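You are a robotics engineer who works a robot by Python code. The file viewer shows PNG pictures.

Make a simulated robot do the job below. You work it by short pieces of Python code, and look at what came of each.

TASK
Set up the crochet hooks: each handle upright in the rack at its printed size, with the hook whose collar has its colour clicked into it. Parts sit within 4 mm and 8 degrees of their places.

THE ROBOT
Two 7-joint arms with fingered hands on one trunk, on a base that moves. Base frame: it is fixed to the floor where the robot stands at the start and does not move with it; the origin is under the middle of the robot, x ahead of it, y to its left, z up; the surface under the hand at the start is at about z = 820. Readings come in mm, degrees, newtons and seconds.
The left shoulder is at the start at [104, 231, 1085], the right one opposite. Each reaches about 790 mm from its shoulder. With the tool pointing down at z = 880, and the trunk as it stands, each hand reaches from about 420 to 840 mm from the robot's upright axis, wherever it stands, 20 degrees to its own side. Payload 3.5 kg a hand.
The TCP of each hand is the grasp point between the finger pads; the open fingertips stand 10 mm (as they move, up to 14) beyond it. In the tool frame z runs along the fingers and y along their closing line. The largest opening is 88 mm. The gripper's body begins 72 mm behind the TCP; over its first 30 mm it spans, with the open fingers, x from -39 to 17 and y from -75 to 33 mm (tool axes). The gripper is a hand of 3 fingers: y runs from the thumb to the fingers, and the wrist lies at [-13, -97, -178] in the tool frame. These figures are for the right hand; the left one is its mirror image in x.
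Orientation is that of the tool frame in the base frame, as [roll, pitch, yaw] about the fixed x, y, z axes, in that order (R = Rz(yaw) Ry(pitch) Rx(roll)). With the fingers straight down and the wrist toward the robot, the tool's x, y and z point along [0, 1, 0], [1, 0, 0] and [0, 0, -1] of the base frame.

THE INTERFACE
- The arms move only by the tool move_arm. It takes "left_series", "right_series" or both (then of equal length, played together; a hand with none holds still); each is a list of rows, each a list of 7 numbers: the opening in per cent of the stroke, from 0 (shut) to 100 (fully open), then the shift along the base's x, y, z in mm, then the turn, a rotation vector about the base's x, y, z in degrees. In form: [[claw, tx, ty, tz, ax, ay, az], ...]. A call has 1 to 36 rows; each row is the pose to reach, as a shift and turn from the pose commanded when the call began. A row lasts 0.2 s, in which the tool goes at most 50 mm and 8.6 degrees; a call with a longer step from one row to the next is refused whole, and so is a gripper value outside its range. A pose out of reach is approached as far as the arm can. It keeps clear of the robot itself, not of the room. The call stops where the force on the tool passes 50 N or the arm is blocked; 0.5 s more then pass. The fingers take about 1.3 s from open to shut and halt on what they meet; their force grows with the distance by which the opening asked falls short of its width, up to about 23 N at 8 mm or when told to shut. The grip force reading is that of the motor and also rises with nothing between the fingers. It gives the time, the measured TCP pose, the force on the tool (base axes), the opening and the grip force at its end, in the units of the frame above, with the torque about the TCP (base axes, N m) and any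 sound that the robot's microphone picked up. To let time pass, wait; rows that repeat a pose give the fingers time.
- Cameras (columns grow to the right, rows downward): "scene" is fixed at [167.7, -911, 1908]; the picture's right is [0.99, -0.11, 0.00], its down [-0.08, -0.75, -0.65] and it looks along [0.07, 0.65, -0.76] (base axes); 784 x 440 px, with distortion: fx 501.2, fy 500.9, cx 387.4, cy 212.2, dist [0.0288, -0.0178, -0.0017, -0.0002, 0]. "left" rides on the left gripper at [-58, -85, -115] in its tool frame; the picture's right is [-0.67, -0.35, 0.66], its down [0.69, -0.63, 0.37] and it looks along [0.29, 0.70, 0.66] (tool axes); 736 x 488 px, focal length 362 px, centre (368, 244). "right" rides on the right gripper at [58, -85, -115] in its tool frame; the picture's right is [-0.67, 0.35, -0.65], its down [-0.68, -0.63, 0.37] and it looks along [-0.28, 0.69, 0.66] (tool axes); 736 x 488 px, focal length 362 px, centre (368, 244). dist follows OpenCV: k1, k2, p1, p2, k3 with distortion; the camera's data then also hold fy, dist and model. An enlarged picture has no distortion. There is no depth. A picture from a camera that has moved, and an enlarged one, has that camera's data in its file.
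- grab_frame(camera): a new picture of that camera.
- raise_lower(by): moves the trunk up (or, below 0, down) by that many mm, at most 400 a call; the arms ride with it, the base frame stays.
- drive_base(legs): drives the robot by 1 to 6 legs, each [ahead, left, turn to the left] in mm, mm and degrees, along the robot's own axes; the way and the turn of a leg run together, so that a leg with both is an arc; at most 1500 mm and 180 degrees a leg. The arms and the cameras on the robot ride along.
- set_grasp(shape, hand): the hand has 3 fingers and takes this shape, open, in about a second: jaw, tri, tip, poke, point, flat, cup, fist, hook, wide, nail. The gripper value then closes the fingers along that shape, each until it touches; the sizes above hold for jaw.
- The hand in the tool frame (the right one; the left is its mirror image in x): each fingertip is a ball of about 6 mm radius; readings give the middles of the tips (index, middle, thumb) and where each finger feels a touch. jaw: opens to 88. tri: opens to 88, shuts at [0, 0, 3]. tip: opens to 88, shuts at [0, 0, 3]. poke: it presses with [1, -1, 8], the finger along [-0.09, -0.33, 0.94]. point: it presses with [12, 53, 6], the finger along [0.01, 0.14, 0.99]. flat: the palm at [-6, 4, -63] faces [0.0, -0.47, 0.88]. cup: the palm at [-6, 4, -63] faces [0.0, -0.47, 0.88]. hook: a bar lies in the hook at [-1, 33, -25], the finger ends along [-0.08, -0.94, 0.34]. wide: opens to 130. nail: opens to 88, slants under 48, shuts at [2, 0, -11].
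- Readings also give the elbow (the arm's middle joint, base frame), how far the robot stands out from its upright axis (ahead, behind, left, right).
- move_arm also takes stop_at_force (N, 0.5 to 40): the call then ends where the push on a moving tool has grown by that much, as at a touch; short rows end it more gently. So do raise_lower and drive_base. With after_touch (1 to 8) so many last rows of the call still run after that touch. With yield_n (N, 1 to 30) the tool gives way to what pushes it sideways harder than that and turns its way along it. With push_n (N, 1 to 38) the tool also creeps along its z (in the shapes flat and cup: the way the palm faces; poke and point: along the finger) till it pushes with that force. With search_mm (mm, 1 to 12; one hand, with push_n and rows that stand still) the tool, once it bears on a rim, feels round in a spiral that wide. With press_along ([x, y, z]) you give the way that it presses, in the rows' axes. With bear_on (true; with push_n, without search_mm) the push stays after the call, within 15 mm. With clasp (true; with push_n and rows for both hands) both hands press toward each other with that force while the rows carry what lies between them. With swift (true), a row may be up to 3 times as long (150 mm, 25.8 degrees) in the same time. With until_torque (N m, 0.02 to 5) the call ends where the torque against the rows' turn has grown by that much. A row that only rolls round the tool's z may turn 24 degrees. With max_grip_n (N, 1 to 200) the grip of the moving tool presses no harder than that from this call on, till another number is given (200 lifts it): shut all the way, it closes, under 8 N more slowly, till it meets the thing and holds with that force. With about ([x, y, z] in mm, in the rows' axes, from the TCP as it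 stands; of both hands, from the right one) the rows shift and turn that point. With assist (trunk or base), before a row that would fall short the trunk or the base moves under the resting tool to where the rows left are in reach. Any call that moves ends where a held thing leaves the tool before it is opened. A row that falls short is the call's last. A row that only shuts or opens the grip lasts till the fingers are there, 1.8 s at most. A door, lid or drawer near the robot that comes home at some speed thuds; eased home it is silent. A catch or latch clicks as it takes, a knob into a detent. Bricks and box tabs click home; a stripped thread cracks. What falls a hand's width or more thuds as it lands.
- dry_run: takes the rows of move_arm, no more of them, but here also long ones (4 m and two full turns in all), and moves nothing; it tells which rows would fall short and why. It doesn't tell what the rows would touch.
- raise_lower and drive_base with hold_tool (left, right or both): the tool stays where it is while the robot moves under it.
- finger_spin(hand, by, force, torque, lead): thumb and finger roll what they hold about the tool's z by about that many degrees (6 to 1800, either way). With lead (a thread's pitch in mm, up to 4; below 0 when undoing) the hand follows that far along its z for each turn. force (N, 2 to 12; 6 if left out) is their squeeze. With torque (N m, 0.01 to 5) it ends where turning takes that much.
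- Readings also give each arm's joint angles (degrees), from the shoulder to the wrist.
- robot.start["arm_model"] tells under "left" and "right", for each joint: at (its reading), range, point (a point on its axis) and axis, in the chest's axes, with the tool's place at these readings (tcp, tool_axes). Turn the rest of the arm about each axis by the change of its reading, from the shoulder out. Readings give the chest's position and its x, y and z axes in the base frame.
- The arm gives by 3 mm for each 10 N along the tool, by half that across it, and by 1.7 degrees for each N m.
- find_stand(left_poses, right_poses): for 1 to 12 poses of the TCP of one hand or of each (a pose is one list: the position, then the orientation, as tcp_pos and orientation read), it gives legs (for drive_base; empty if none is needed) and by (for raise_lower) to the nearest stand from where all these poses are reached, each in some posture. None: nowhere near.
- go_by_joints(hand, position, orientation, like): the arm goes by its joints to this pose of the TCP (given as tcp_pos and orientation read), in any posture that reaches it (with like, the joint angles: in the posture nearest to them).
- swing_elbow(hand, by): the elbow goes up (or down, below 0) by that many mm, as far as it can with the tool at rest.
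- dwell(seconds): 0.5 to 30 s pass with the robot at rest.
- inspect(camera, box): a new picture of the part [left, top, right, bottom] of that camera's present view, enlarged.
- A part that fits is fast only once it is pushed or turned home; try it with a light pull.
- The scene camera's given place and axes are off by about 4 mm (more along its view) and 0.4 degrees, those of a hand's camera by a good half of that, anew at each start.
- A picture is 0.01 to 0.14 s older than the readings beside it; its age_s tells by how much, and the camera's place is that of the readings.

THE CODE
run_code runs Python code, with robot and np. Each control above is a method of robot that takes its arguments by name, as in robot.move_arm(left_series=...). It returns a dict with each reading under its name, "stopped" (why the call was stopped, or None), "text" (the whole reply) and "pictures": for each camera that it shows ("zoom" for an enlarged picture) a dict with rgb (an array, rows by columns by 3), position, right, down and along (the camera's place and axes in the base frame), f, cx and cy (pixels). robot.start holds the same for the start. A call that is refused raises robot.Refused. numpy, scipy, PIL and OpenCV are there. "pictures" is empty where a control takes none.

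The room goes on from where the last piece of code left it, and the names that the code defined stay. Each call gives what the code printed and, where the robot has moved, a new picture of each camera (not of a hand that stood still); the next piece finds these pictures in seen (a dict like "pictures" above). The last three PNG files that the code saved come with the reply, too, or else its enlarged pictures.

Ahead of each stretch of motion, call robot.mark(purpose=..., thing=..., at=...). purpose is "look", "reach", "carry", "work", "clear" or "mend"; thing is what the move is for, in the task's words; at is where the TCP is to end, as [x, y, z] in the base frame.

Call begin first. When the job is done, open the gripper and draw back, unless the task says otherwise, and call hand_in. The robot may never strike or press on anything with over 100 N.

Request:
begin()

```text
The code runs in /workdir/runs/start0.
t: 0.0
left_tcp_pos: [461.5, 77.7, 1136.9]
left_orientation: [-179.9, 0.0, 90.0]
left_force: [-0.9, 0.1, -0.5]
left_wrist_torque: [0.01, 0.01, 0.03]
left_grip_width: 87.9
left_grasp_force: 0.1
left_shape: jaw
left_fingertips: [[-5.1, 48.8, 2.3], [8.9, 50.9, 3.1], [-0.1, -49.9, 1.1]]
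left_joint angles: [129.0, 61.1, -65.9, 112.8, 132.1, -120.3, 121.9]
left_elbow: [324.2, 366.8, 1243.0]
right_tcp_pos: [369.9, -386.9, 1157.4]
right_orientation: [-180.0, -0.1, 90.0]
right_force: [-0.2, 0.1, 0.5]
right_wrist_torque: [-0.01, 0.0, 0.03]
right_grip_width: 87.5
right_grasp_force: 0.0
right_shape: jaw
right_fingertips: [[4.6, 49.0, 2.7], [-8.7, 49.6, 3.1], [0.7, -49.2, 1.1]]
right_joint angles: [64.2, 146.7, -28.2, 116.3, 155.2, -75.3, 34.0]
right_elbow: [-4.1, -435.6, 1265.5]
trunk travel left (down, up): [-150.0, 305.0]
robot x, y, heading: [2.8, 1.3, 0.1]
stands out: [525.0, 234.0, 427.0, 509.0]
chest position: [46.4, -1.2, 1066.2]
chest axes: [[0.9697, 0.0002, -0.2445], [0.0, 1.0, 0.0008], [0.2445, -0.0008, 0.9697]]
at 0 s; pictures: scene, right, left
```

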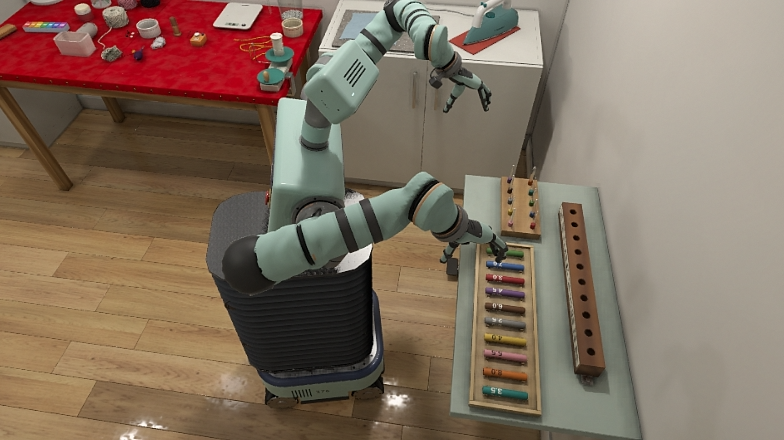

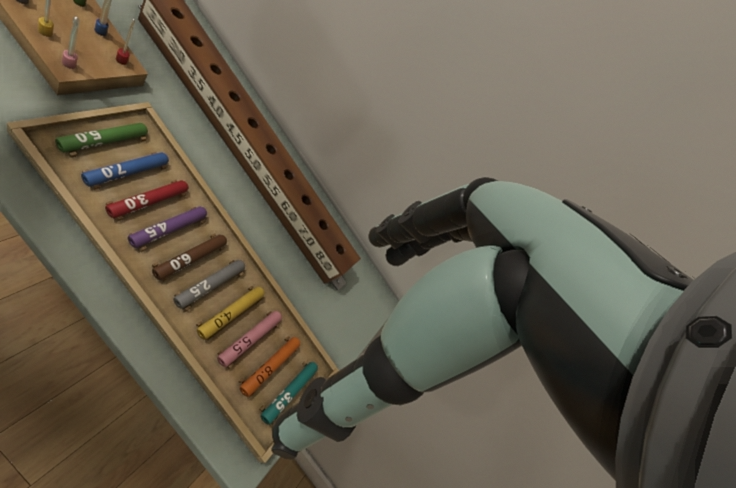

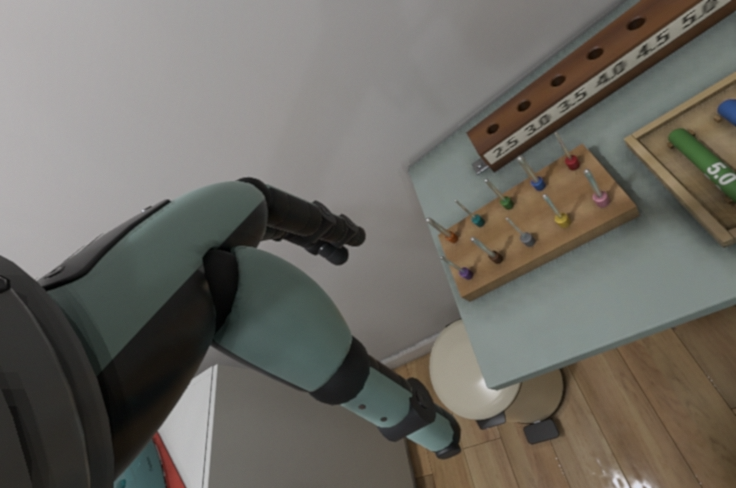

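```python
import pickle
from PIL import Image
print(robot.start.keys())
for k,v in robot.start['pictures'].items():
    print(k,{a:(b if a!='rgb' else b.shape) for a,b in v.items()})
print(robot.start['arm_model'])
Z={}
Z['s1']=robot.inspect(camera='scene',box=[440,160,640,300])['pictures']['zoom']
Z['s2']=robot.inspect(camera='scene',box=[440,230,660,430])['pictures']['zoom']
Z['s3']=robot.inspect(camera='scene',box=[490,155,560,245])['pictures']['zoom']
for k in Z: print(k,{a:(b if a!='rgb' else b.shape) for a,b in Z[k].items()})
```

```text
dict_keys(['stopped', 'text', 't', 'left_tcp_pos', 'left_orientation', 'left_force', 'left_wrist_torque', 'left_grip_width', 'left_grasp_force', 'left_shape', 'left_fingertips', 'left_joint angles', 'left_elbow', 'right_tcp_pos', 'right_orientation', 'right_force', 'right_wrist_torque', 'right_grip_width', 'right_grasp_force', 'right_shape', 'right_fingertips', 'right_joint angles', 'right_elbow', 'trunk travel left (down, up)', 'robot x, y, heading', 'stands out', 'chest position', 'chest axes', 'pictures', 'arm_model'])
scene {'position': array([ 167.7, -911. , 1908. ]), 'right': array([ 0.9944, -0.1055,  0.    ]), 'down': array([-0.0801, -0.7545, -0.6514]), 'along': array([ 0.0687,  0.6477, -0.7588]), 'f': 501.2, 'cx': 387.4, 'cy': 212.2, 'fy': 500.9, 'dist': array([ 0.0288, -0.0178, -0.0017, -0.0002,  0.    ]), 'model': 'radial', 'age_s': 0.022, 'rgb': (440, 784, 3)}
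right {'position': array([ 285.8, -327.9, 1273.2]), 'right': array([ 0.3475, -0.6722,  0.6537]), 'down': array([-0.6314, -0.6832, -0.3668]), 'along': array([ 0.6933, -0.2853, -0.6618]), 'f': 361.7, 'cx': 368.0, 'cy': 244.0, 'age_s': 0.013, 'rgb': (488, 736, 3)}
left {'position': array([ 375.3,   19.1, 1251.5]), 'right': array([-0.3496, -0.6693, -0.6556]), 'down': array([-0.6305,  0.6857, -0.3638]), 'along': array([ 0.693 ,  0.2862, -0.6618]), 'f': 361.7, 'cx': 368.0, 'cy': 244.0, 'age_s': 0.042, 'rgb': (488, 736, 3)}
{'left': {'at': [129.05, 61.08, -65.89, 112.81, 132.07, -120.34, 121.94], 'range': [[-66.0, 170.0], [-23.0, 147.0], [-147.0, 147.0], [2.0, 144.0], [-164.0, 164.0], [-164.0, 164.0], [-172.0, 172.0]], 'point': [[36.8, 173.9, 0.5], [52.2, 231.7, 31.5], [102.6, 279.4, 89.3], [227.0, 366.6, 238.3], [244.2, 281.8, 279.6], [243.9, 91.5, 319.3], [286.8, 91.4, 284.9]], 'axis': [[0.0006, -0.9556, -0.2948], [-0.6321, -0.2288, 0.7403], [-0.558, -0.5286, -0.6397], [0.7966, -0.1251, -0.5914], [0.0019, 0.9789, -0.2045], [-0.8498, 0.4582, -0.2606], [-0.78, 0.0009, 0.6258]], 'slides': [False, False, False, False, False, False, False], 'tcp': [381.6, 78.6, 170.8], 'tool_axes': [[0.0004, 1.0, -0.0009], [0.9692, -0.0002, 0.2463], [0.2463, -0.001, -0.9692]]}, 'right': {'at': [64.19, 146.71, -28.24, 116.31, 155.17, -75.3, 34.05], 'range': [[-66.0, 170.0], [-23.0, 147.0], [-147.0, 147.0], [2.0, 144.0], [-164.0, 164.0], [-164.0, 164.0], [-172.0, 172.0]], 'point': [[36.8, -172.1, 0.8], [54.6, -236.2, 11.6], [2.8, -295.3, 56.0], [-97.8, -436.2, 179.8], [-22.1, -436.1, 238.6], [151.2, -397.0, 317.7], [194.1, -397.1, 283.3]], 'axis': [[-0.001, -0.9551, 0.2963], [-0.433, -0.2666, -0.861], [-0.5744, -0.6546, 0.4916], [-0.4072, 0.7494, 0.5222], [0.8912, 0.2007, 0.4068], [0.693, -0.718, 0.0657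], [0.78, -0.001, -0.6257]], 'slides': [False, False, False, False, False, False, False], 'tcp': [288.9, -384.6, 169.2], 'tool_axes': [[0.0007, 1.0, -0.0007], [0.9692, -0.0005, 0.2464], [0.2464, -0.0008, -0.9692]]}}
s1 {'position': array([ 167.7, -911. , 1908. ]), 'right': array([ 0.9944, -0.1055,  0.    ]), 'down': array([-0.0801, -0.7545, -0.6514]), 'along': array([ 0.0687,  0.6477, -0.7588]), 'f': 1587.6, 'cx': -89.0, 'cy': 165.1, 'age_s': 0.022, 'rgb': (443, 784, 3)}
s2 {'position': array([ 167.7, -911. , 1908. ]), 'right': array([ 0.9944, -0.1055,  0.    ]), 'down': array([-0.0801, -0.7545, -0.6514]), 'along': array([ 0.0687,  0.6477, -0.7588]), 'f': 1114.0, 'cx': 32.6, 'cy': -39.7, 'age_s': 0.022, 'rgb': (443, 784, 3)}
s3 {'position': array([ 167.7, -911. , 1908. ]), 'right': array([ 0.9944, -0.1055,  0.    ]), 'down': array([-0.0801, -0.7545, -0.6514]), 'along': array([ 0.0687,  0.6477, -0.7588]), 'f': 2471.4, 'cx': -285.1, 'cy': 281.5, 'age_s': 0.022, 'rgb': (443, 784, 3)}
at 0 s; pictures: 002_zoom.png, 003_zoom.png, 004_zoom.png
```

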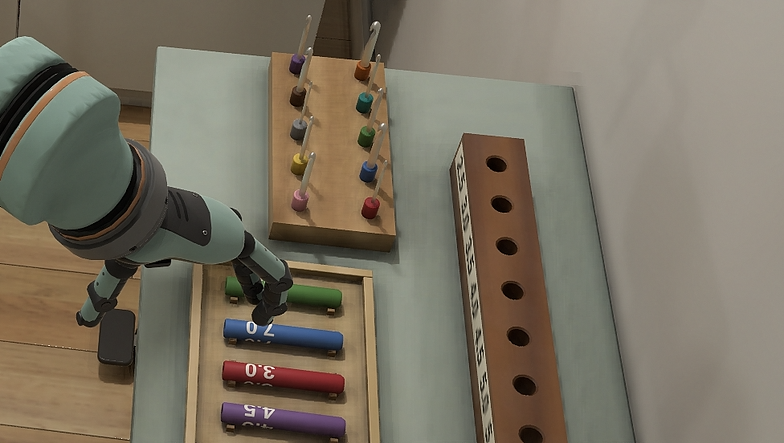

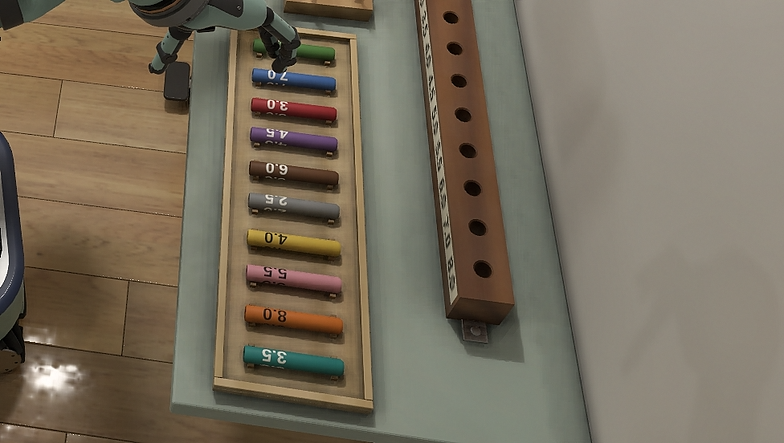

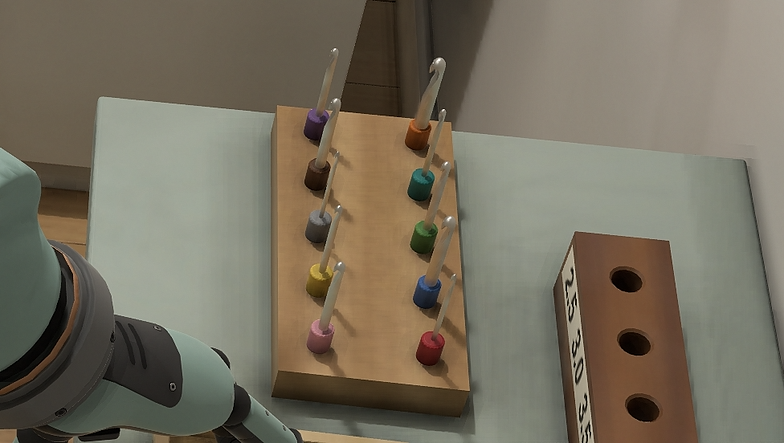

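```python
Z['r1']=robot.inspect(camera='right',box=[30,100,270,260])['pictures']['zoom']
Z['r2']=robot.inspect(camera='right',box=[130,250,370,440])['pictures']['zoom']
Z['l1']=robot.inspect(camera='left',box=[410,120,650,300])['pictures']['zoom']
```

```text
at 0 s; pictures: 005_zoom.png, 006_zoom.png, 007_zoom.png
```

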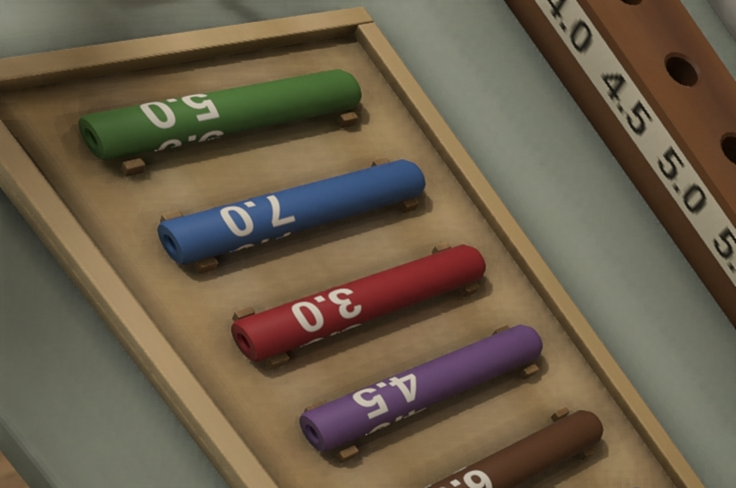

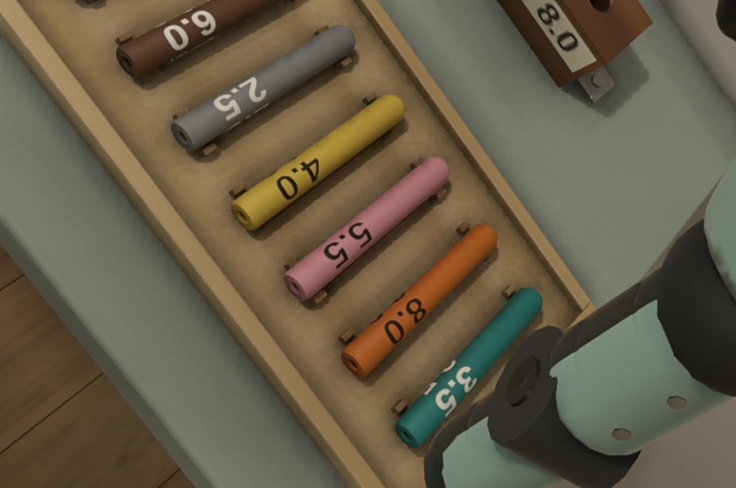

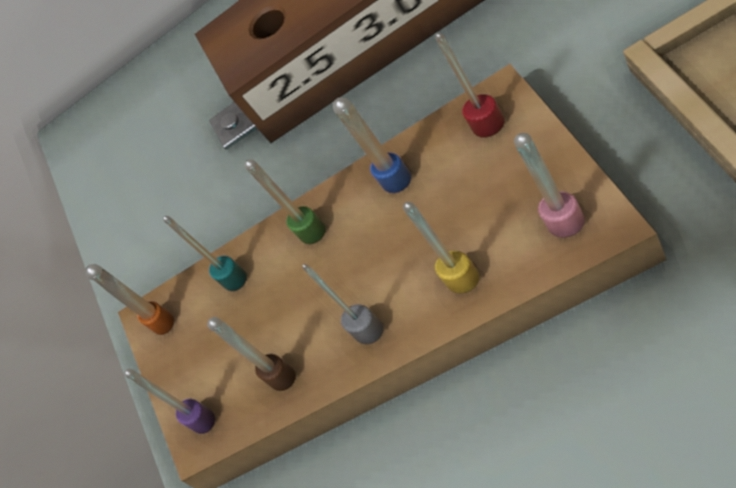

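```python
Z['r3']=robot.inspect(camera='right',box=[120,0,330,150])['pictures']['zoom']
Z['r4']=robot.inspect(camera='right',box=[200,130,400,300])['pictures']['zoom']
Z['l2']=robot.inspect(camera='left',box=[460,0,736,190])['pictures']['zoom']
```

```text
at 0 s; pictures: 008_zoom.png, 009_zoom.png, 010_zoom.png
```

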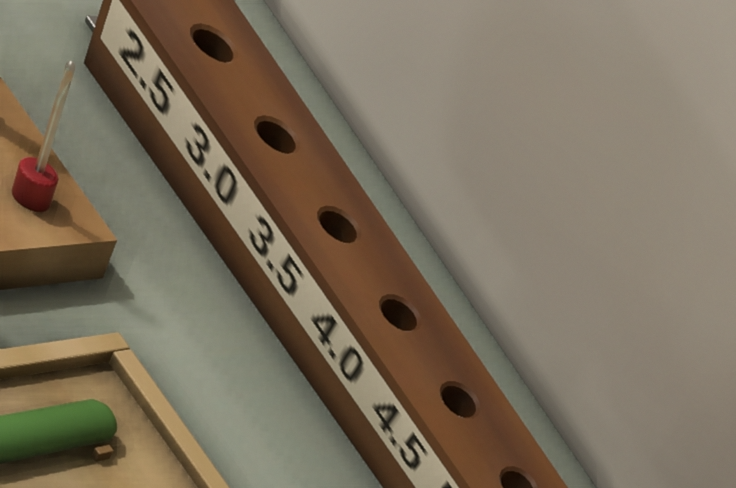

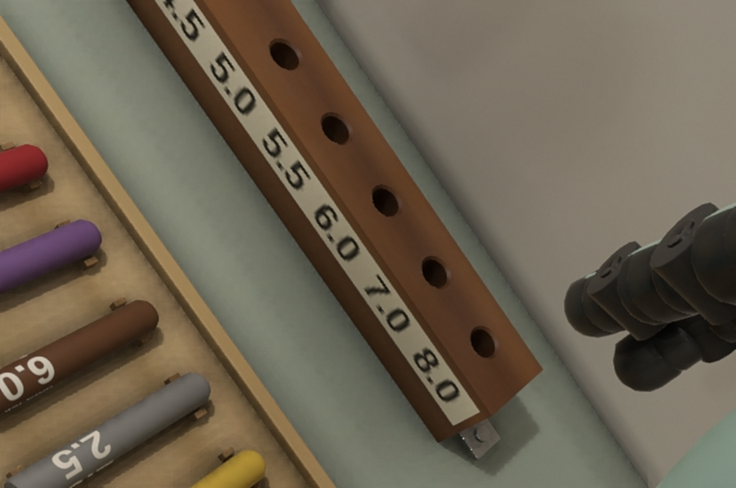

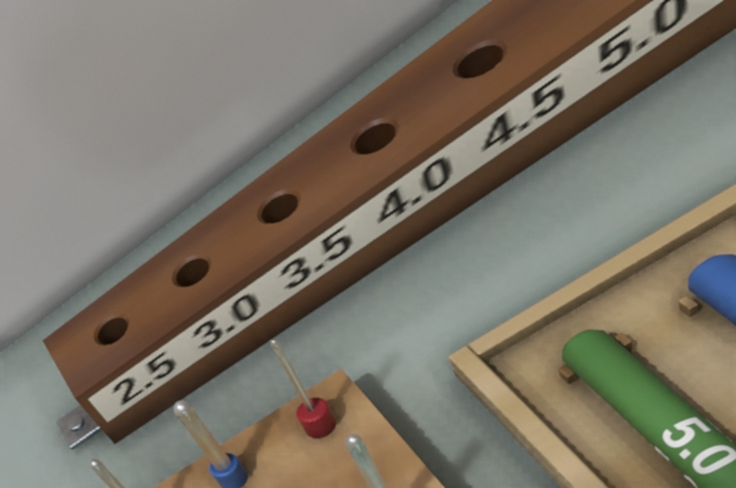

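```python
import cv2
from scipy.spatial.transform import Rotation as Rot
from scipy.optimize import least_squares
np.set_printoptions(precision=1,suppress=True,linewidth=160)
def ray(c,u,v):
    if 'dist' in c and c['dist'] is not None:
        K=np.array([[c['f'],0,c['cx']],[0,c.get('fy',c['f']),c['cy']],[0,0,1]])
        x,y=cv2.undistortPoints(np.array([[[u,v]]],float),K,np.array(c['dist']))[0,0]
    else:
        x=(u-c['cx'])/c['f'];y=(v-c['cy'])/c['f']
    d=x*np.array(c['right'])+y*np.array(c['down'])+np.array(c['along'])
    return np.array(c['position'],float),d/np.linalg.norm(d)
def proj(c,P):
    P=np.atleast_2d(np.array(P,float))-c['position']
    x=P@c['right'];y=P@c['down'];z=P@c['along']
    x=x/z;y=y/z
    if 'dist' in c and c['dist'] is not None:
        k1,k2,p1,p2,k3=c['dist'];r2=x*x+y*y;s=1+k1*r2+k2*r2*r2+k3*r2**3
        x,y=x*s+2*p1*x*y+p2*(r2+2*x*x),y*s+p1*(r2+2*y*y)+2*p2*x*y
    return np.stack([c['cx']+c['f']*x,c['cy']+c.get('fy',c['f'])*y],-1)
def atz(c,u,v,z):
    o,d=ray(c,u,v);return o+d*(z-o[2])/d[2]
def tri(*obs):
    A=np.zeros((3,3));b=np.zeros(3);R=[ray(*o) for o in obs]
    for o,d in R:
        M=np.eye(3)-np.outer(d,d);A+=M;b+=M@o
    P=np.linalg.solve(A,b)
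    return P,np.array([np.linalg.norm(np.cross(P-o,d)) for o,d in R])
print('holes')
s1h=[(496,163),(501,204),(507,246),(512,290),(518,336),(524,385),(531,434)]
r3h=[(211,43),(275,134),(337,224),(398,312),(458,399)]
l2h=[(112,331),(191,272),(278,207),(374,136),(478,60)]
for i in range(5): print(i,*tri((Z['s1'],*s1h[i]),(Z['r3'],*r3h[i]),(Z['l2'],*l2h[i])),'|',*tri((Z['r3'],*r3h[i]),(Z['l2'],*l2h[i])))
s2h={5:(463.5,115),6:(467.5,150),7:(472.5,188),8:(477.5,227),9:(483,269)}
r4h={5:(284,54),6:(335,128),7:(385,200),8:(434,272),9:(483,341)}
for i in s2h: print(i,*tri((Z['s2'],*s2h[i]),(Z['r4'],*r4h[i])))
print('hooks tips/collars')
s3t=dict(purple=(334,50),brown=(336,100),grey=(338,151),yellow=(339,206),pink=(341,263),orange=(439,60),teal=(443,110),green=(447,163),blue=(450,218),red=(454,274))
l1t=dict(purple=(130,373),brown=(214,323),grey=(306,267),yellow=(409,206),pink=(522,139),orange=(93,270),teal=(167,218),green=(250,164),blue=(340,103),red=(439,37))
s3c=dict(purple=(317,115),brown=(318,165),grey=(319,217),yellow=(320,271),pink=(321,327),orange=(419,127),teal=(422,176),green=(425,228),blue=(428,283),red=(431,339))
l1c=dict(purple=(190,411),brown=(270,366),grey=(357,318),yellow=(453,265),pink=(558,207),orange=(151,313),teal=(223,268),green=(302,219),blue=(388,166),red=(480,108))
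for k in s3t: print(k,*tri((Z['s3'],*s3t[k]),(Z['l1'],*l1t[k])),'|',*tri((Z['s3'],*s3c[k]),(Z['l1'],*l1c[k])))
print('block corner top',*tri((Z['s3'],469,391),(Z['l1'],512,65),(Z['r3'],116,240)))
print('block corner top',*tri((Z['s3'],277,370),(Z['l1'],657,234)))
print('block corner bot',*tri((Z['s3'],273,397),(Z['l1'],665,260)))
print('rack corner top',*tri((Z['s3'],576,232),(Z['l2'],80,398)))
print('rack corner top',*tri((Z['s2'],514,303),(Z['r4'],542,369)))
print('rack corner top',*tri((Z['s2'],459,297),(Z['r4'],488,415)))
print('rack corner bot',*tri((Z['s2'],446,318),(Z['r4'],440,442)))
print('tray corner',*tri((Z['s1'],372,270),(Z['r1'],366,9),(Z['l2'],450,357)))
```

```text
holes
0 [769.7 -63.1 859.7] [3.6 4.9 2. ] | [762.3 -62.7 867. ] [1.8 1.8]
1 [ 758.2 -108.6  859.9] [3.5 4.8 1.8] | [ 751.2 -107.5  867.1] [1.5 1.5]
2 [ 746.5 -154.   860.5] [3.1 4.4 2. ] | [ 739.5 -152.4  867.4] [1.1 1.1]
3 [ 734.1 -199.4  861.4] [2.9 4.1 2. ] | [ 727.4 -197.3  868. ] [0.8 0.8]
4 [ 722.6 -244.3  861.3] [2.5 3.5 2.1] | [ 716.5 -241.9  867.2] [0.7 0.7]
5 [ 718.  -286.2  853.4] [1.4 1.4]
6 [ 704.8 -331.9  855.2] [0.6 0.6]
7 [ 693.2 -377.5  855.1] [0.3 0.3]
8 [ 680.6 -422.9  856.2] [0.7 0.7]
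9 [ 668.8 -468.4  856.9] [0.8 0.8]
hooks tips/collars
purple [641.3  96.8 891.4] [0.3 0.3] | [640.7  96.2 837.2] [0.8 0.8]
brown [630.   54.2 893.1] [0.9 0.9] | [629.1  53.3 839.5] [1.1 1.1]
grey [618.4  11.5 895.8] [1.4 1.4] | [617.7  11.1 840.9] [1.4 1.4]
yellow [606.8 -31.  897.3] [1.7 1.7] | [606.2 -31.1 842.6] [1.8 1.8]
pink [595.8 -72.8 898.2] [2. 2.] | [594.9 -72.8 844.1] [2.1 2.1]
orange [699.6  80.3 893.5] [0.1 0.1] | [700.   80.2 837.4] [0. 0.]
teal [688.5  37.9 895.7] [0.1 0.1] | [688.2  37.9 839.9] [0.6 0.6]
green [677.4  -4.1 896.3] [0.7 0.7] | [676.4  -4.5 841.9] [1.1 1.1]
blue [665.8 -46.3 898. ] [0.7 0.7] | [665.  -46.7 843.1] [1.4 1.4]
red [654.4 -87.8 899.6] [1.3 1.3] | [653.8 -88.2 844.7] [1.5 1.5]
block corner top [ 669.1 -112.6  833. ] [4.  3.3 5.2]
block corner top [568.  -88.4 828.6] [2.5 2.5]
block corner bot [569.6 -88.3 803.4] [3.1 3.1]
rack corner top [755.4 -27.2 854. ] [1.2 1.2]
rack corner top [ 684.4 -507.2  858.9] [1.5 1.5]
rack corner top [ 634.7 -493.9  855.1] [1.4 1.4]
rack corner bot [ 634.7 -495.4  807.9] [1.3 1.3]
tray corner [ 641.3 -142.2  825. ] [3.3 4.  3.4]
at 0 s; pictures: none, as the robot has not moved
```

```python
Z['r5']=robot.inspect(camera='right',box=[45,110,175,196])['pictures']['zoom']
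Z['s4']=robot.inspect(camera='scene',box=[470,340,550,415])['pictures']['zoom']
Z['l3']=robot.inspect(camera='left',box=[510,125,640,235])['pictures']['zoom']
```

```text
at 0 s; pictures: 011_zoom.png, 012_zoom.png, 013_zoom.png
```

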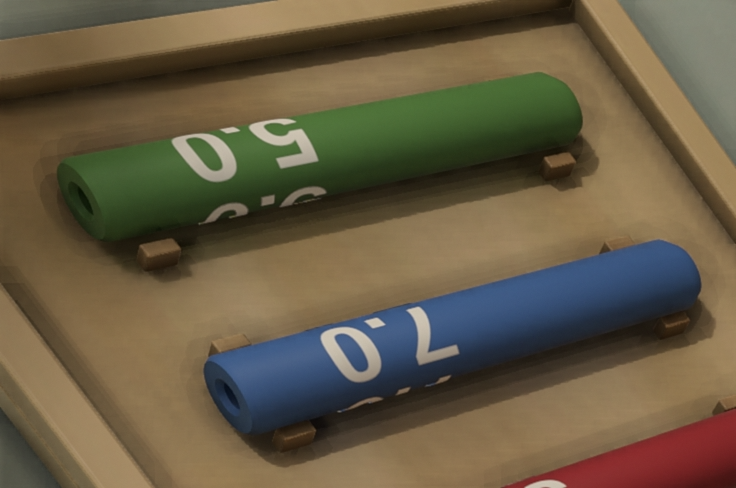

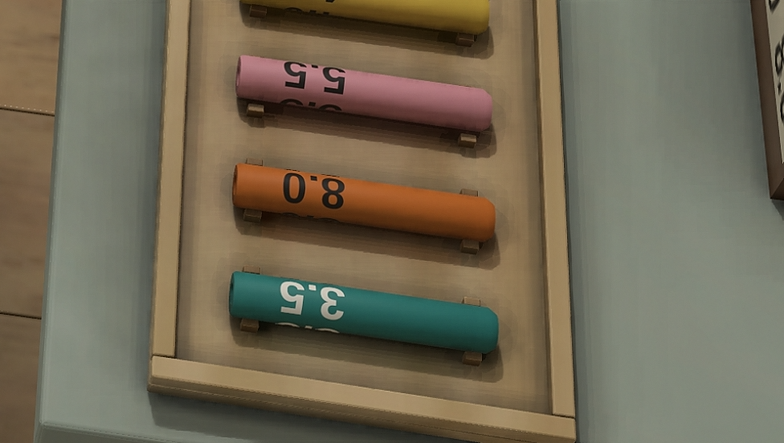

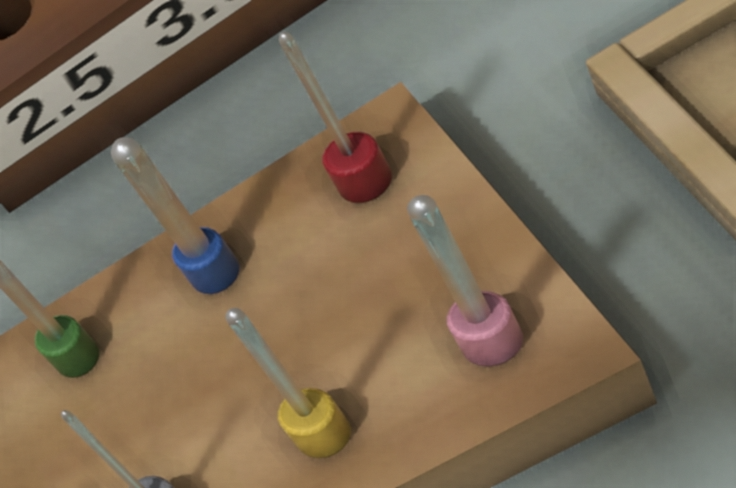

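```python
def adj(c,p):
    R=Rot.from_rotvec(np.radians(p[3:6])).as_matrix()
    d=dict(c);d['position']=np.array(c['position'])+p[:3]
    for k in('right','down','along'): d[k]=R@np.array(c[k])
    return d
order=['green','blue','red','purple','brown','grey','yellow','pink','orange','teal']
slot=dict(grey=0,red=1,teal=2,yellow=3,purple=4,green=5,pink=6,brown=7,blue=8,orange=9)
hk=dict(purple=(0,4),brown=(0,3),grey=(0,2),yellow=(0,1),pink=(0,0),orange=(1,4),teal=(1,3),green=(1,2),blue=(1,1),red=(1,0))
obs=[]
for i in range(5): obs+=[('s1',('hole',i),s1h[i]),('r3',('hole',i),r3h[i]),('l2',('hole',i),l2h[i])]
for i in s2h: obs+=[('s2',('hole',i),s2h[i]),('r4',('hole',i),r4h[i])]
obs+=[('s3',('hole',0),(626,280)),('s3',('hole',1),(634,342)),('s3',('hole',2),(643,408))]
for k in hk: obs+=[('s3',('tip',k),s3t[k]),('l1',('tip',k),l1t[k]),('s3',('col',k),s3c[k]),('l1',('col',k),l1c[k])]
obs+=[('r3',('tip','red'),(70,64)),('r3',('col','red'),(39,170))]
sock_r=dict(green=('r1',(89,138)),blue=('r1',(170,243)),red=('r1',(241,339)),purple=('r1',(310,432)),brown=('r2',(125,60)),grey=('r2',(180,136)),yellow=('r2',(242,215)),pink=('r2',(294,287)),orange=('r2',(352,362)),teal=('r2',(406,436)))
for k,(c,p) in sock_r.items(): obs.append((c,('sock',k),p))
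for k,p in dict(pink=(239,77),orange=(237,186),teal=(233,294)).items(): obs.append(('s4',('sock',k),p))
for k,p in dict(blue=(224,330),red=(223,372),purple=(222,414)).items(): obs.append(('s1',('sock',k),p))
for k,p in dict(brown=(250,169),grey=(249,202),yellow=(248,238)).items(): obs.append(('s2',('sock',k),p))
obs+=[('s3',('free',0),(469,391)),('l1',('free',0),(512,65)),('r3',('free',0),(116,240)),
 ('s3',('free',1),(277,370)),('l1',('free',1),(657,234)),('s3',('free',2),(273,397)),('l1',('free',2),(665,260)),
 ('s2',('free',3),(514,303)),('r4',('free',3),(542,369)),('s2',('free',4),(459,297)),('r4',('free',4),(488,415)),
 ('s2',('free',5),(446,318)),('r4',('free',5),(440,442)),('s1',('free',6),(372,270)),('r1',('free',6),(366,9)),('l2',('free',6),(450,357))]
def unpack(x):
    cams=dict(s=x[0:6],r=x[6:12],l=x[12:18]);m={}
    x0,y0,th,pt,z=x[18:23]
    for i in range(10): m[('hole',i)]=np.array([x0+pt*i*np.sin(np.radians(th)),y0-pt*i*np.cos(np.radians(th)),z])
    x0,y0,th,dx,dy,zc,zt=x[23:30];c,s=np.cos(np.radians(th)),np.sin(np.radians(th))
    for k,(a,b) in hk.items():
        p=np.array([x0+a*dx*c-b*dy*s,y0+a*dx*s+b*dy*c]);m[('col',k)]=np.r_[p,zc];m[('tip',k)]=np.r_[p,zt]
    for i,k in enumerate(order): m[('sock',k)]=np.r_[x[31+2*i:33+2*i],x[30]]
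    for i in range(7): m[('free',i)]=x[51+3*i:54+3*i]
    return cams,m
def res(x):
    cams,m=unpack(x);r=[]
    for c,k,p in obs:
        e=(proj(adj(Z[c],cams[c[0]]),m[k])[0]-p)/(2.5 if k[0] in('tip','free') else 1.5);r+=list(e)
    r+=list(x[0:3]/4)+list(x[3:6]/.3)+list(x[6:9]/2)+list(x[9:12]/.25)+list(x[12:15]/2)+list(x[15:18]/.25)
    r+=[(m[('free',0)][2]-m[('free',1)][2])/.3,(m[('free',2)][2]-m[('free',5)][2])/.5,(m[('free',3)][2]-x[22])/.3,(m[('free',4)][2]-x[22])/.3]
    return np.array(r)
x0=np.r_[np.zeros(18),765,-63,-14,47,860,595,-73,-14,60,44,842,897,820,np.array([atz(Z[sock_r[k][0]],*sock_r[k][1],820)[:2] for k in order]).ravel(),669,-112,833,568,-88,828,569,-88,805,684,-507,858,634,-494,855,634,-495,808,641,-142,825]
S=least_squares(res,x0,loss='soft_l1');cams0,M0=unpack(S.x)
np.set_printoptions(precision=2)
print(np.sqrt(np.mean(S.fun**2)),cams0);print(S.x[18:31])
cov=np.linalg.inv(S.jac.T@S.jac);print(np.sqrt(np.diag(cov))[18:31])
for k,v in M0.items():
    if k[0]!='tip':print(k,v)
```

```text
0.3890979696199307 {'s': array([-4.72,  0.52,  0.47,  0.47,  0.11,  0.03]), 'r': array([-0.28,  0.39, -0.75, -0.13, -0.09,  0.46]), 'l': array([ 1.22, -0.53,  0.61,  0.27, -0.06, -0.01])}
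[760.86 -60.69 -14.33  46.07 868.7  587.01 -68.66 -14.4   59.88  41.87 858.21 912.03 834.1 ]
[2.98 2.52 0.23 0.23 2.97 2.39 2.18 0.23 0.44 0.26 2.95 2.73 3.14]
('hole', 0) [760.86 -60.69 868.7 ]
('hole', 1) [ 749.46 -105.33  868.7 ]
('hole', 2) [ 738.06 -149.96  868.7 ]
('hole', 3) [ 726.66 -194.59  868.7 ]
('hole', 4) [ 715.26 -239.22  868.7 ]
('hole', 5) [ 703.86 -283.86  868.7 ]
('hole', 6) [ 692.46 -328.49  868.7 ]
('hole', 7) [ 681.06 -373.12  868.7 ]
('hole', 8) [ 669.66 -417.75  868.7 ]
('hole', 9) [ 658.26 -462.39  868.7 ]
('col', 'purple') [628.64  93.54 858.21]
('col', 'brown') [618.23  52.99 858.21]
('col', 'grey') [607.82  12.44 858.21]
('col', 'yellow') [597.42 -28.11 858.21]
('col', 'pink') [587.01 -68.66 858.21]
('col', 'orange') [686.64  78.65 858.21]
('col', 'teal') [676.24  38.1  858.21]
('col', 'green') [665.83  -2.45 858.21]
('col', 'blue') [655.42 -43.   858.21]
('col', 'red') [645.01 -83.55 858.21]
('sock', 'green') [ 506.83 -140.5   834.1 ]
('sock', 'blue') [ 496.05 -183.72  834.1 ]
('sock', 'red') [ 485.41 -223.5   834.1 ]
('sock', 'purple') [ 474.98 -262.76  834.1 ]
('sock', 'brown') [ 464.37 -305.03  834.1 ]
('sock', 'grey') [ 453.47 -344.31  834.1 ]
('sock', 'yellow') [ 443.05 -387.26  834.1 ]
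('sock', 'pink') [ 432.36 -425.59  834.1 ]
('sock', 'orange') [ 421.71 -468.16  834.1 ]
('sock', 'teal') [ 410.54 -508.81  834.1 ]
('free', 0) [ 661.45 -109.49  842.42]
('free', 1) [560.86 -83.57 842.42]
('free', 2) [561.91 -83.45 818.55]
('free', 3) [ 675.09 -500.46  868.7 ]
('free', 4) [ 623.88 -487.07  868.68]
('free', 5) [ 626.35 -489.08  818.61]
('free', 6) [ 635.05 -138.93  832.84]
at 0 s; pictures: none, as the robot has not moved
```

```python
C=lambda n: adj(Z[n],cams0[n[0]])
th=np.radians(-14.4);U=np.array([np.cos(th),np.sin(th),0]);V=np.array([-np.sin(th),np.cos(th),0]);W=np.array([0,0,1.])
def uvw(P): return np.array([P@U,P@V,P[2]])
def xyz(u,v,w): return u*U+v*V+w*W
for k,(a,b) in dict(pink=((239,77),(492,110)),orange=((237,186),(495,219)),teal=((233,294),(498,330))).items():
    A=atz(C('s4'),*a,834);B=atz(C('s4'),*b,834);print(k,uvw(A),uvw(B),np.linalg.norm(B-A))
def dia(c,p,q,P):
    o,d1=ray(c,*p);_,d2=ray(c,*q);return np.linalg.norm(d1-d2)*np.linalg.norm(P-o)
print('handle dia',dia(C('s4'),(402,289),(397,338),M0[('sock','teal')]+60*U),dia(C('r5'),(380,97),(394,183),M0[('sock','green')]+50*U))
print('socket dia',dia(C('r5'),(72,184),(90,214),M0[('sock','green')]))
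print('collar dia',dia(C('l3'),(452,342),(517,315),M0[('col','pink')]),dia(C('s3'),(308,335),(334,338),M0[('col','pink')]))
print('hole dia',dia(C('s3'),(609,279),(643,281),M0[('hole',0)]),dia(C('s3'),(612,279),(640,281),M0[('hole',0)]))
for k in M0: 
    if k[0] in('sock','hole','free','col'):print(k,uvw(M0[k]))
for n,p,z in [('table near',(40,420),819),('tray in near',(176,356),833),('tray out near',(152,356),833),('tray in far',(553,414),833),('tray out far',(574,417),833)]: print(n,uvw(atz(C('s4'),*p,z)))
for n,p,z in [('table far',(574,88),819),('table left near',(157,47),819),('rack back',(524,138),869),('rack front',(464,134),869)]: print(n,uvw(atz(C('s1'),*p,z)))
for n,p,z in [('table far',(589,430),819),('table near',(171,404),819)]: print(n,uvw(atz(C('s2'),*p,z)))
AM=robot.start['arm_model']
def fk(hand,q,chest=None):
    m=AM[hand];R=np.eye(3);t=np.zeros(3);pts=[]
    for i in range(7):
        a=np.array(m['axis'][i]);a=a/np.linalg.norm(a);p=np.array(m['point'][i]);pts.append(R@p+t)
        Ri=Rot.from_rotvec(a*np.radians(q[i]-m['at'][i])).as_matrix()
        t=t+R@(p-Ri@p);R=R@Ri
    P=R@np.array(m['tcp'])+t;T=R@np.array(m['tool_axes']).T
    cp,ca=chest if chest is not None else CH
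    ca=np.array(ca).T
    return ca@P+cp,ca@T,np.array(pts)@ca.T+cp
CH=(np.array(robot.start['chest position']),np.array(robot.start['chest axes']))
for h in('left','right'):
    P,T,pts=fk(h,robot.start[h+'_joint angles']);print(P,T,pts,(pts-P)@T,sep='\n')
```

```text
pink [ 524.6  -304.57  834.  ] [ 620.58 -304.17  834.  ] 95.97449853697916
orange [ 524.76 -348.69  834.  ] [ 620.19 -347.69  834.  ] 95.43442892842471
teal [ 524.18 -390.38  834.  ] [ 619.8  -389.84  834.  ] 95.61979988069682
handle dia 17.111599615007865 17.34661590698722
socket dia 5.782919136164854
collar dia 14.066374476020451 14.090245988774358
hole dia 17.837735217045857 14.703626714073547
('hole', 0) [752.05 130.43 868.7 ]
('hole', 1) [752.11  84.37 868.7 ]
('hole', 2) [752.17  38.3  868.7 ]
('hole', 3) [752.22  -7.76 868.7 ]
('hole', 4) [752.28 -53.83 868.7 ]
('hole', 5) [752.34 -99.9  868.7 ]
('hole', 6) [ 752.4  -145.96  868.7 ]
('hole', 7) [ 752.45 -192.03  868.7 ]
('hole', 8) [ 752.51 -238.09  868.7 ]
('hole', 9) [ 752.57 -284.16  868.7 ]
('col', 'purple') [585.63 246.94 858.21]
('col', 'brown') [585.63 205.07 858.21]
('col', 'grey') [585.63 163.21 858.21]
('col', 'yellow') [585.64 121.34 858.21]
('col', 'pink') [585.64  79.48 858.21]
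('col', 'orange') [645.51 246.94 858.21]
('col', 'teal') [645.51 205.08 858.21]
('col', 'green') [645.52 163.21 858.21]
('col', 'blue') [645.52 121.35 858.21]
('col', 'red') [645.52  79.48 858.21]
('sock', 'green') [525.85 -10.04 834.1 ]
('sock', 'blue') [526.16 -54.58 834.1 ]
('sock', 'red') [525.74 -95.76 834.1 ]
('sock', 'purple') [ 525.4  -136.38  834.1 ]
('sock', 'brown') [ 525.64 -179.97  834.1 ]
('sock', 'grey') [ 524.85 -220.72  834.1 ]
('sock', 'yellow') [ 525.43 -264.91  834.1 ]
('sock', 'pink') [ 524.61 -304.7   834.1 ]
('sock', 'orange') [ 524.89 -348.57  834.1 ]
('sock', 'teal') [ 524.17 -390.73  834.1 ]
('free', 0) [667.9   58.45 842.42]
('free', 1) [564.03  58.54 842.42]
('free', 2) [565.    58.91 818.55]
('free', 3) [ 778.35 -316.85  868.7 ]
('free', 4) [ 725.41 -316.61  868.68]
('free', 5) [ 728.3  -317.95  818.61]
('free', 6) [649.65  23.37 832.84]
table near [ 458.1  -440.74  819.  ]
tray in near [ 504.4  -415.88  833.  ]
tray out near [ 495.8  -417.14  833.  ]
tray in far [ 638.36 -417.26  833.  ]
tray out far [ 645.73 -417.25  833.  ]
table far [851.53 284.61 819.  ]
table left near [457.48 283.56 819.  ]
rack back [778.91 163.89 869.  ]
rack front [727.07 161.2  869.  ]
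table far [ 850.5  -410.37  819.  ]
table near [ 457.19 -443.36  819.  ]
[ 458.23   77.47 1138.22]
[[ 0.  1.  0.]
 [ 1. -0. -0.]
 [-0.  0. -1.]]
[[  82.21  172.71 1057.83]
 [ 104.73  230.49 1084.15]
 [ 167.74  278.19 1127.87]
 [ 324.84  365.39 1241.87]
 [ 351.71  280.59 1277.63]
 [ 361.31   90.27 1316.06]
 [ 394.43   90.19 1272.15]]
[[  95.25 -376.07   80.29]
 [ 153.02 -353.55   53.94]
 [ 200.7  -290.53   10.21]
 [ 287.87 -133.41 -103.82]
 [ 203.05 -106.52 -139.54]
 [  12.71  -96.9  -177.87]
 [  12.66  -63.79 -133.96]]
[ 367.94 -385.66 1159.55]
[[-0.  1.  0.]
 [ 1.  0. -0.]
 [-0.  0. -1.]]
[[  82.28 -173.29 1057.84]
 [ 102.18 -237.4  1063.91]
 [  62.81 -296.56 1119.57]
 [  -4.47 -437.59 1264.09]
 [  83.29 -437.47 1302.66]
 [ 270.63 -398.3  1337.15]
 [ 303.85 -398.33 1293.33]]
[[ 212.61 -285.78  100.96]
 [ 148.49 -265.91   94.95]
 [  89.35 -305.19   39.19]
 [ -51.66 -372.21 -105.5 ]
 [ -51.62 -284.35 -143.85]
 [ -12.6   -96.87 -177.86]
 [ -12.65  -63.77 -133.95]]
at 0 s; pictures: none, as the robot has not moved
```

```python
def Rpick(t):
    t=np.radians(t);z=np.sin(t)*U-np.cos(t)*W;y=V;return np.stack([np.cross(y,z),y,z],1)
def Rplace(t,psi):
    t=np.radians(t);p=np.radians(psi);h=np.cos(p)*U+np.sin(p)*V
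    z=np.cos(t)*h-np.sin(t)*W;x=np.cos(t)*W+np.sin(t)*h;return np.stack([x,np.cross(z,x),z],1)
def Rdown(psi,t=0,s=0):
    p=np.radians(psi);y=np.cos(p)*U+np.sin(p)*V;z=-W;R=np.stack([np.cross(y,z),y,z],1)
    return R@Rot.from_euler('yx',[t,s],degrees=True).as_matrix()
def rpy(R): return Rot.from_matrix(R).as_euler('xyz',degrees=True)
def Rof(o): return Rot.from_euler('xyz',o,degrees=True).as_matrix()
def ik(hand,P,R,q0,chest=None,w=0.02):
    rg=np.array(AM[hand]['range']);mid=rg.mean(1);half=(rg[:,1]-rg[:,0])/2
    def f(q):
        p,T,_=fk(hand,q,chest)
        return np.r_[p-P,Rot.from_matrix(T@R.T).as_rotvec()*200,w*(q-q0),1.0*((q-mid)/half)**4]
    s=least_squares(f,np.clip(q0,rg[:,0]+.1,rg[:,1]-.1),bounds=(rg[:,0],rg[:,1]))
    return s.x,np.linalg.norm(s.fun[:6])
np.set_printoptions(precision=0)
q=np.array(robot.start['right_joint angles'])
def walk(hand,P0,R0,P1,R1,q,n=6,chest=None):
    rv=Rot.from_matrix(R1@R0.T).as_rotvec();e=0
    for s in np.linspace(0,1,n+1)[1:]:
        q,ee=ik(hand,P0+(P1-P0)*s,Rot.from_rotvec(rv*s).as_matrix()@R0,q,chest);e=max(e,ee)
    return q,e
P=np.array(robot.start['right_tcp_pos']);R=Rof(robot.start['right_orientation'])
for k in ['grey','teal','green','orange']:
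    i=slot[k]
    P1=M0[('sock',k)]+24*U;R1=Rpick(28);q,e=walk('right',P,R,P1,R1,q);P,R=P1,R1;print(k,'pick',q,round(e,1),fk('right',q)[2][3])
    P1=M0[('hole',i)]+30*W;R1=Rplace(28,85-3*i);q,e=walk('right',P,R,P1,R1,q);P,R=P1,R1;print(k,'place',q,round(e,1),fk('right',q)[2][3])
def rowto(hand,P,R,g=35):
    P0=np.array(robot.start[hand+'_tcp_pos']);R0=Rof(robot.start[hand+'_orientation'])
    return [g,*(P-P0),*Rot.from_matrix(R@R0.T).as_rotvec(degrees=True)]
for k in ['grey','teal','green','orange']:
    i=slot[k]
    r=robot.dry_run(right_series=[rowto('right',M0[('sock',k)]+24*U,Rpick(28)),rowto('right',M0[('hole',i)]+120*W,Rplace(28,85-3*i)),rowto('right',M0[('hole',i)]+30*W,Rplace(28,85-3*i))]);print(k,r['text'])
for h,psis in(('left',(0,-30,-60)),('right',(0,30,60))):
  for psi in psis:
    out=[]
    for nm,P1 in [('hk_or',M0[('col','orange')]),('hk_pk',M0[('col','pink')])]+[(i,M0[('hole',i)]+90*W) for i in(0,3,5,7,9)]:
        q,e=walk(h,np.array(robot.start[h+'_tcp_pos']),Rof(robot.start[h+'_orientation']),P1,Rdown(psi),np.array(robot.start[h+'_joint angles']),3);out.append((nm,round(e)))
    print(h,psi,out)
```

```text
grey pick [ 75. 107. -86. 120. 130. -21. -77.] 0.0 [ 154. -526. 1140.]
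grey place [ 107.   42. -115.   67.  149.   12.   38.] 0.0 [ 397. -312. 1106.]
teal pick [-13.  77.  26.  94. 137. -73. -80.] 0.0 [  57. -537. 1003.]
teal place [ 56.  33. -16.  79.  55. -50.  85.] 0.0 [ 322. -351.  890.]
green pick [ 53.  61. -40. 120.  75. -67.  -2.] 0.0 [ 278. -459.  957.]
green place [ 43.  43.  -4.  88.  59. -52.  86.] 0.0 [ 264. -415.  880.]
orange pick [  4.  56.  32. 102. 121. -98. -57.] 0.0 [  86. -499.  899.]
orange place [ 33.  42.  23.  85.  67. -61.  71.] 0.0 [ 219. -431.  860.]
grey every row is in reach
right fingertips at the last pose, as now bent (base frame): [[808.0, -72.0, 904.0], [807.0, -77.0, 891.0], [714.0, -42.0, 900.0]]
teal right hand would fall short: row 2 (row 2: joint 3, 5 at its end (1 is at the shoulder); short by 477.0 mm and 123.0 degrees; another posture of the arm reaches the last pose; with assist the robot looks for a place from which the rows are in reach)
right fingertips at the last pose, as now bent (base frame): [[784.0, -166.0, 904.0], [782.0, -172.0, 891.0], [693.0, -126.0, 900.0]]
green every row is in reach
right fingertips at the last pose, as now bent (base frame): [[746.0, -307.0, 904.0], [744.0, -312.0, 891.0], [663.0, -254.0, 900.0]]
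orange right hand would fall short: row 2, 3 (row 2: joint 3, 5 at its end (1 is at the shoulder); short by 243.0 mm and 131.0 degrees; another posture of the arm reaches the last pose; with assist the robot looks for a place from which the rows are in reach)
right fingertips at the last pose, as now bent (base frame): [[695.0, -494.0, 904.0], [691.0, -498.0, 891.0], [624.0, -424.0, 900.0]]
left 0 [('hk_or', 0), ('hk_pk', 0), (0, 24), (3, 53), (5, 83), (7, 121), (9, 167)]
left -30 [('hk_or', 0), ('hk_pk', 0), (0, 33), (3, 54), (5, 80), (7, 116), (9, 159)]
left -60 [('hk_or', 0), ('hk_pk', 0), (0, 59), (3, 75), (5, 97), (7, 128), (9, 168)]
right 0 [('hk_or', 255), ('hk_pk', 110), (0, 185), (3, 94), (5, 45), (7, 7), (9, 0)]
right 30 [('hk_or', 238), ('hk_pk', 87), (0, 170), (3, 82), (5, 37), (7, 0), (9, 0)]
right 60 [('hk_or', 232), ('hk_pk', 80), (0, 170), (3, 89), (5, 52), (7, 0), (9, 0)]
at 0 s; pictures: scene
```

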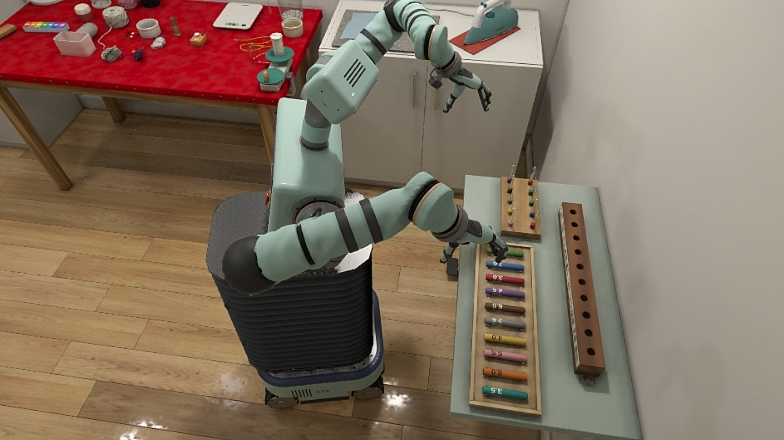

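```python
sc=adj(robot.start['pictures']['scene'],cams0['s'])
print('base front?',atz(sc,383,355,250),atz(sc,384,392,50),atz(sc,372,262,760), atz(sc,372,262,850))
def chest_at(u,v,hd):
    R=Rot.from_euler('z',hd-0.1,degrees=True).as_matrix()
    return (R@(CH[0]-np.array([2.8,1.3,0]))+xyz(u,v,0),(R@CH[1].T).T)
rng=np.random.default_rng(0)
def margin(h,q):
    rg=np.array(AM[h]['range']);return np.min(np.minimum(q-rg[:,0],rg[:,1]-q))
def manifold(h,P,R,chest=None,q3s=(-90,-60,-30,0,30),seed=None):
    out=[];rg=np.array(AM[h]['range'])
    for q3 in q3s:
        def f(x):
            q=np.r_[x[:2],q3,x[2:]];p,T,_=fk(h,q,chest);return np.r_[p-P,Rot.from_matrix(T@R.T).as_rotvec()*200]
        s=least_squares(f,seed if seed is not None else [45,50,95,75,-60,20],method='lm',max_nfev=300)
        q=np.r_[s.x[:2],q3,s.x[2:]]
        if s.cost<.5: out.append((q,fk(h,q,chest)[2][3]))
    return out
for nm,ch in(('now',None),('sq',chest_at(110,-150,-14.4))):
    print(nm)
    for lab,P,R in [('pick green',M0[('sock','green')]+24*U,Rpick(28)),('pick teal',M0[('sock','teal')]+24*U,Rpick(28)),('pl0',M0[('hole',0)]+80*W,Rplace(28,80)),('pl9',M0[('hole',9)]+80*W,Rplace(28,60))]:
        for q,e in manifold('right',P,R,ch): print(lab,q,round(margin('right',q)),uvw(e))
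print(robot.find_stand(left_poses=[[*(M0[('hole',i)]+95*W),*rpy(Rdown(0))] for i in(0,9)]+[[*M0[('col','orange')],*rpy(Rdown(0))]],right_poses=[[*(M0[('sock',k)]+24*U),*rpy(Rpick(28))] for k in('green','teal')]+[[*(M0[('hole',0)]+80*W),*rpy(Rplace(28,80))]])['text'])
```

```text
base front? [ 225. -132.  250.] [ 221. -185.   50.] [203. -93. 760.] [ 199. -157.  850.]
now
pick green [ 92.  74. -90. 121.  61. -36.  15.] 23 [ 412. -367. 1099.]
pick green [ 68.  70. -60. 121.  71. -52.   4.] 23 [ 400. -382. 1024.]
pick green [ 47.  53. -30. 120.  77. -77.  -4.] 24 [ 371. -361.  916.]
pick green [  37.   14.    0.  119.   77. -118.  -16.] 25 [ 305. -222.  798.]
pick green [  47.  -24.   30.  120.   62. -144.  -38.] -1 [255. -42. 828.]
pick teal [ 66. 115. -90.  97. -19.  47.  28.] 32 [ 239. -480. 1160.]
pick teal [ 33. 116. -60.  97. -11.  47.  23.] 31 [ 246. -473. 1170.]
pick teal [  -5.  122.  -30.   95.  211.  -49. -143.] -47 [ 266. -454. 1190.]
pick teal [ -44.  100.   30.   92.  169.  -50. -111.] -5 [ 217. -498. 1121.]
pl0 [100.  48. -90.  73. 208.  23. -42.] -44 [ 461. -237. 1089.]
pl0 [ 83.  44. -60.  73.  50. -35. 122.] 50 [ 456. -243. 1018.]
pl0 [ 71.  31. -30.  72.  50. -49. 101.] 54 [ 436. -213.  945.]
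pl0 [ 66.  11.   0.  72.  42. -63.  80.] 34 [ 403. -141.  898.]
pl0 [ 71.  -8.  30.  72.  29. -70.  59.] 15 [370. -59. 904.]
pl9 [ 84.  96. -90.  88. 181.   2.  -4.] -17 [ 328. -448. 1123.]
pl9 [ 60.  95. -60.  87. 251.   8. -83.] -87 [ 321. -457. 1095.]
pl9 [ 40.  88. -30.  86.  82. -19.  90.] 58 [ 315. -463. 1050.]
pl9 [ 31.  69.   0.  86.  79. -42.  83.] 58 [ 314. -444.  962.]
pl9 [ 40.  39.  30.  86.  70. -75.  71.] 58 [ 346. -342.  869.]
sq
pick green [104.  26. -90. 108.  58. -56.  42.] 36 [ 516. -380. 1079.]
pick green [ 74.  17. -60. 108.  61. -84.  20.] 36 [ 477. -384.  922.]
pick green [-12. -72. -30. 102.  -5. -92. -81.] -49 [ 191. -103.  971.]
pick green [  41.  -81.   30.  106.  118. -274.   39.] -110 [ 191.  -93. 1008.]
pick teal [ 83.  99. -90. 132. 102. -22. -52.] 12 [ 298. -671. 1128.]
pick teal [ 56.  98. -60. 132. 102. -28. -49.] 12 [ 288. -678. 1102.]
pick teal [ 32.  91. -30. 130. 102. -40. -45.] 14 [ 275. -684. 1055.]
pick teal [ 18.  59.   0. 130. 103. -81. -35.] 14 [ 255. -644.  901.]
pick teal [ -43.  130.   30.  125.  172.   -8. -120.] -8 [ 317. -628. 1191.]
pl0 [110.   3. -90.  48.  46. -31. 153.] 19 [ 488. -258. 1075.]
pl0 [ 96.  -1. -60.  48.  37. -41. 131.] 22 [ 483. -261. 1015.]
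pl0 [ 86. -11. -30.  47.  24. -47. 109.] 12 [ 455. -236.  969.]
pl0 [ 82. -24.   0.  47.   8. -48.  87.] -1 [ 419. -198.  954.]
pl0 [ 86. -35.  30.  47.  -5. -45.  68.] -12 [ 390. -164.  967.]
pl9 [ 96.  72. -90. 112. 183.  44. -27.] -19 [ 426. -597. 1111.]
pl9 [  74.   67.  -60.  111. -170.   51.  307.] -135 [ 417. -608. 1035.]
pl9 [ 54.  52. -30. 110.  45. -63. 130.] 34 [ 404. -580.  933.]
pl9 [ 45.  18.   0. 110.  46. -83.  99.] 34 [ 388. -450.  827.]
pl9 [ 54. -16.  30. 110.  36. -95.  67.] 7 [ 384. -283.  841.]
legs: [[225.0, -150.0, 0.0], [0.0, 0.0, -15.0]]
by: 0.0
at 0 s; pictures: scene
```

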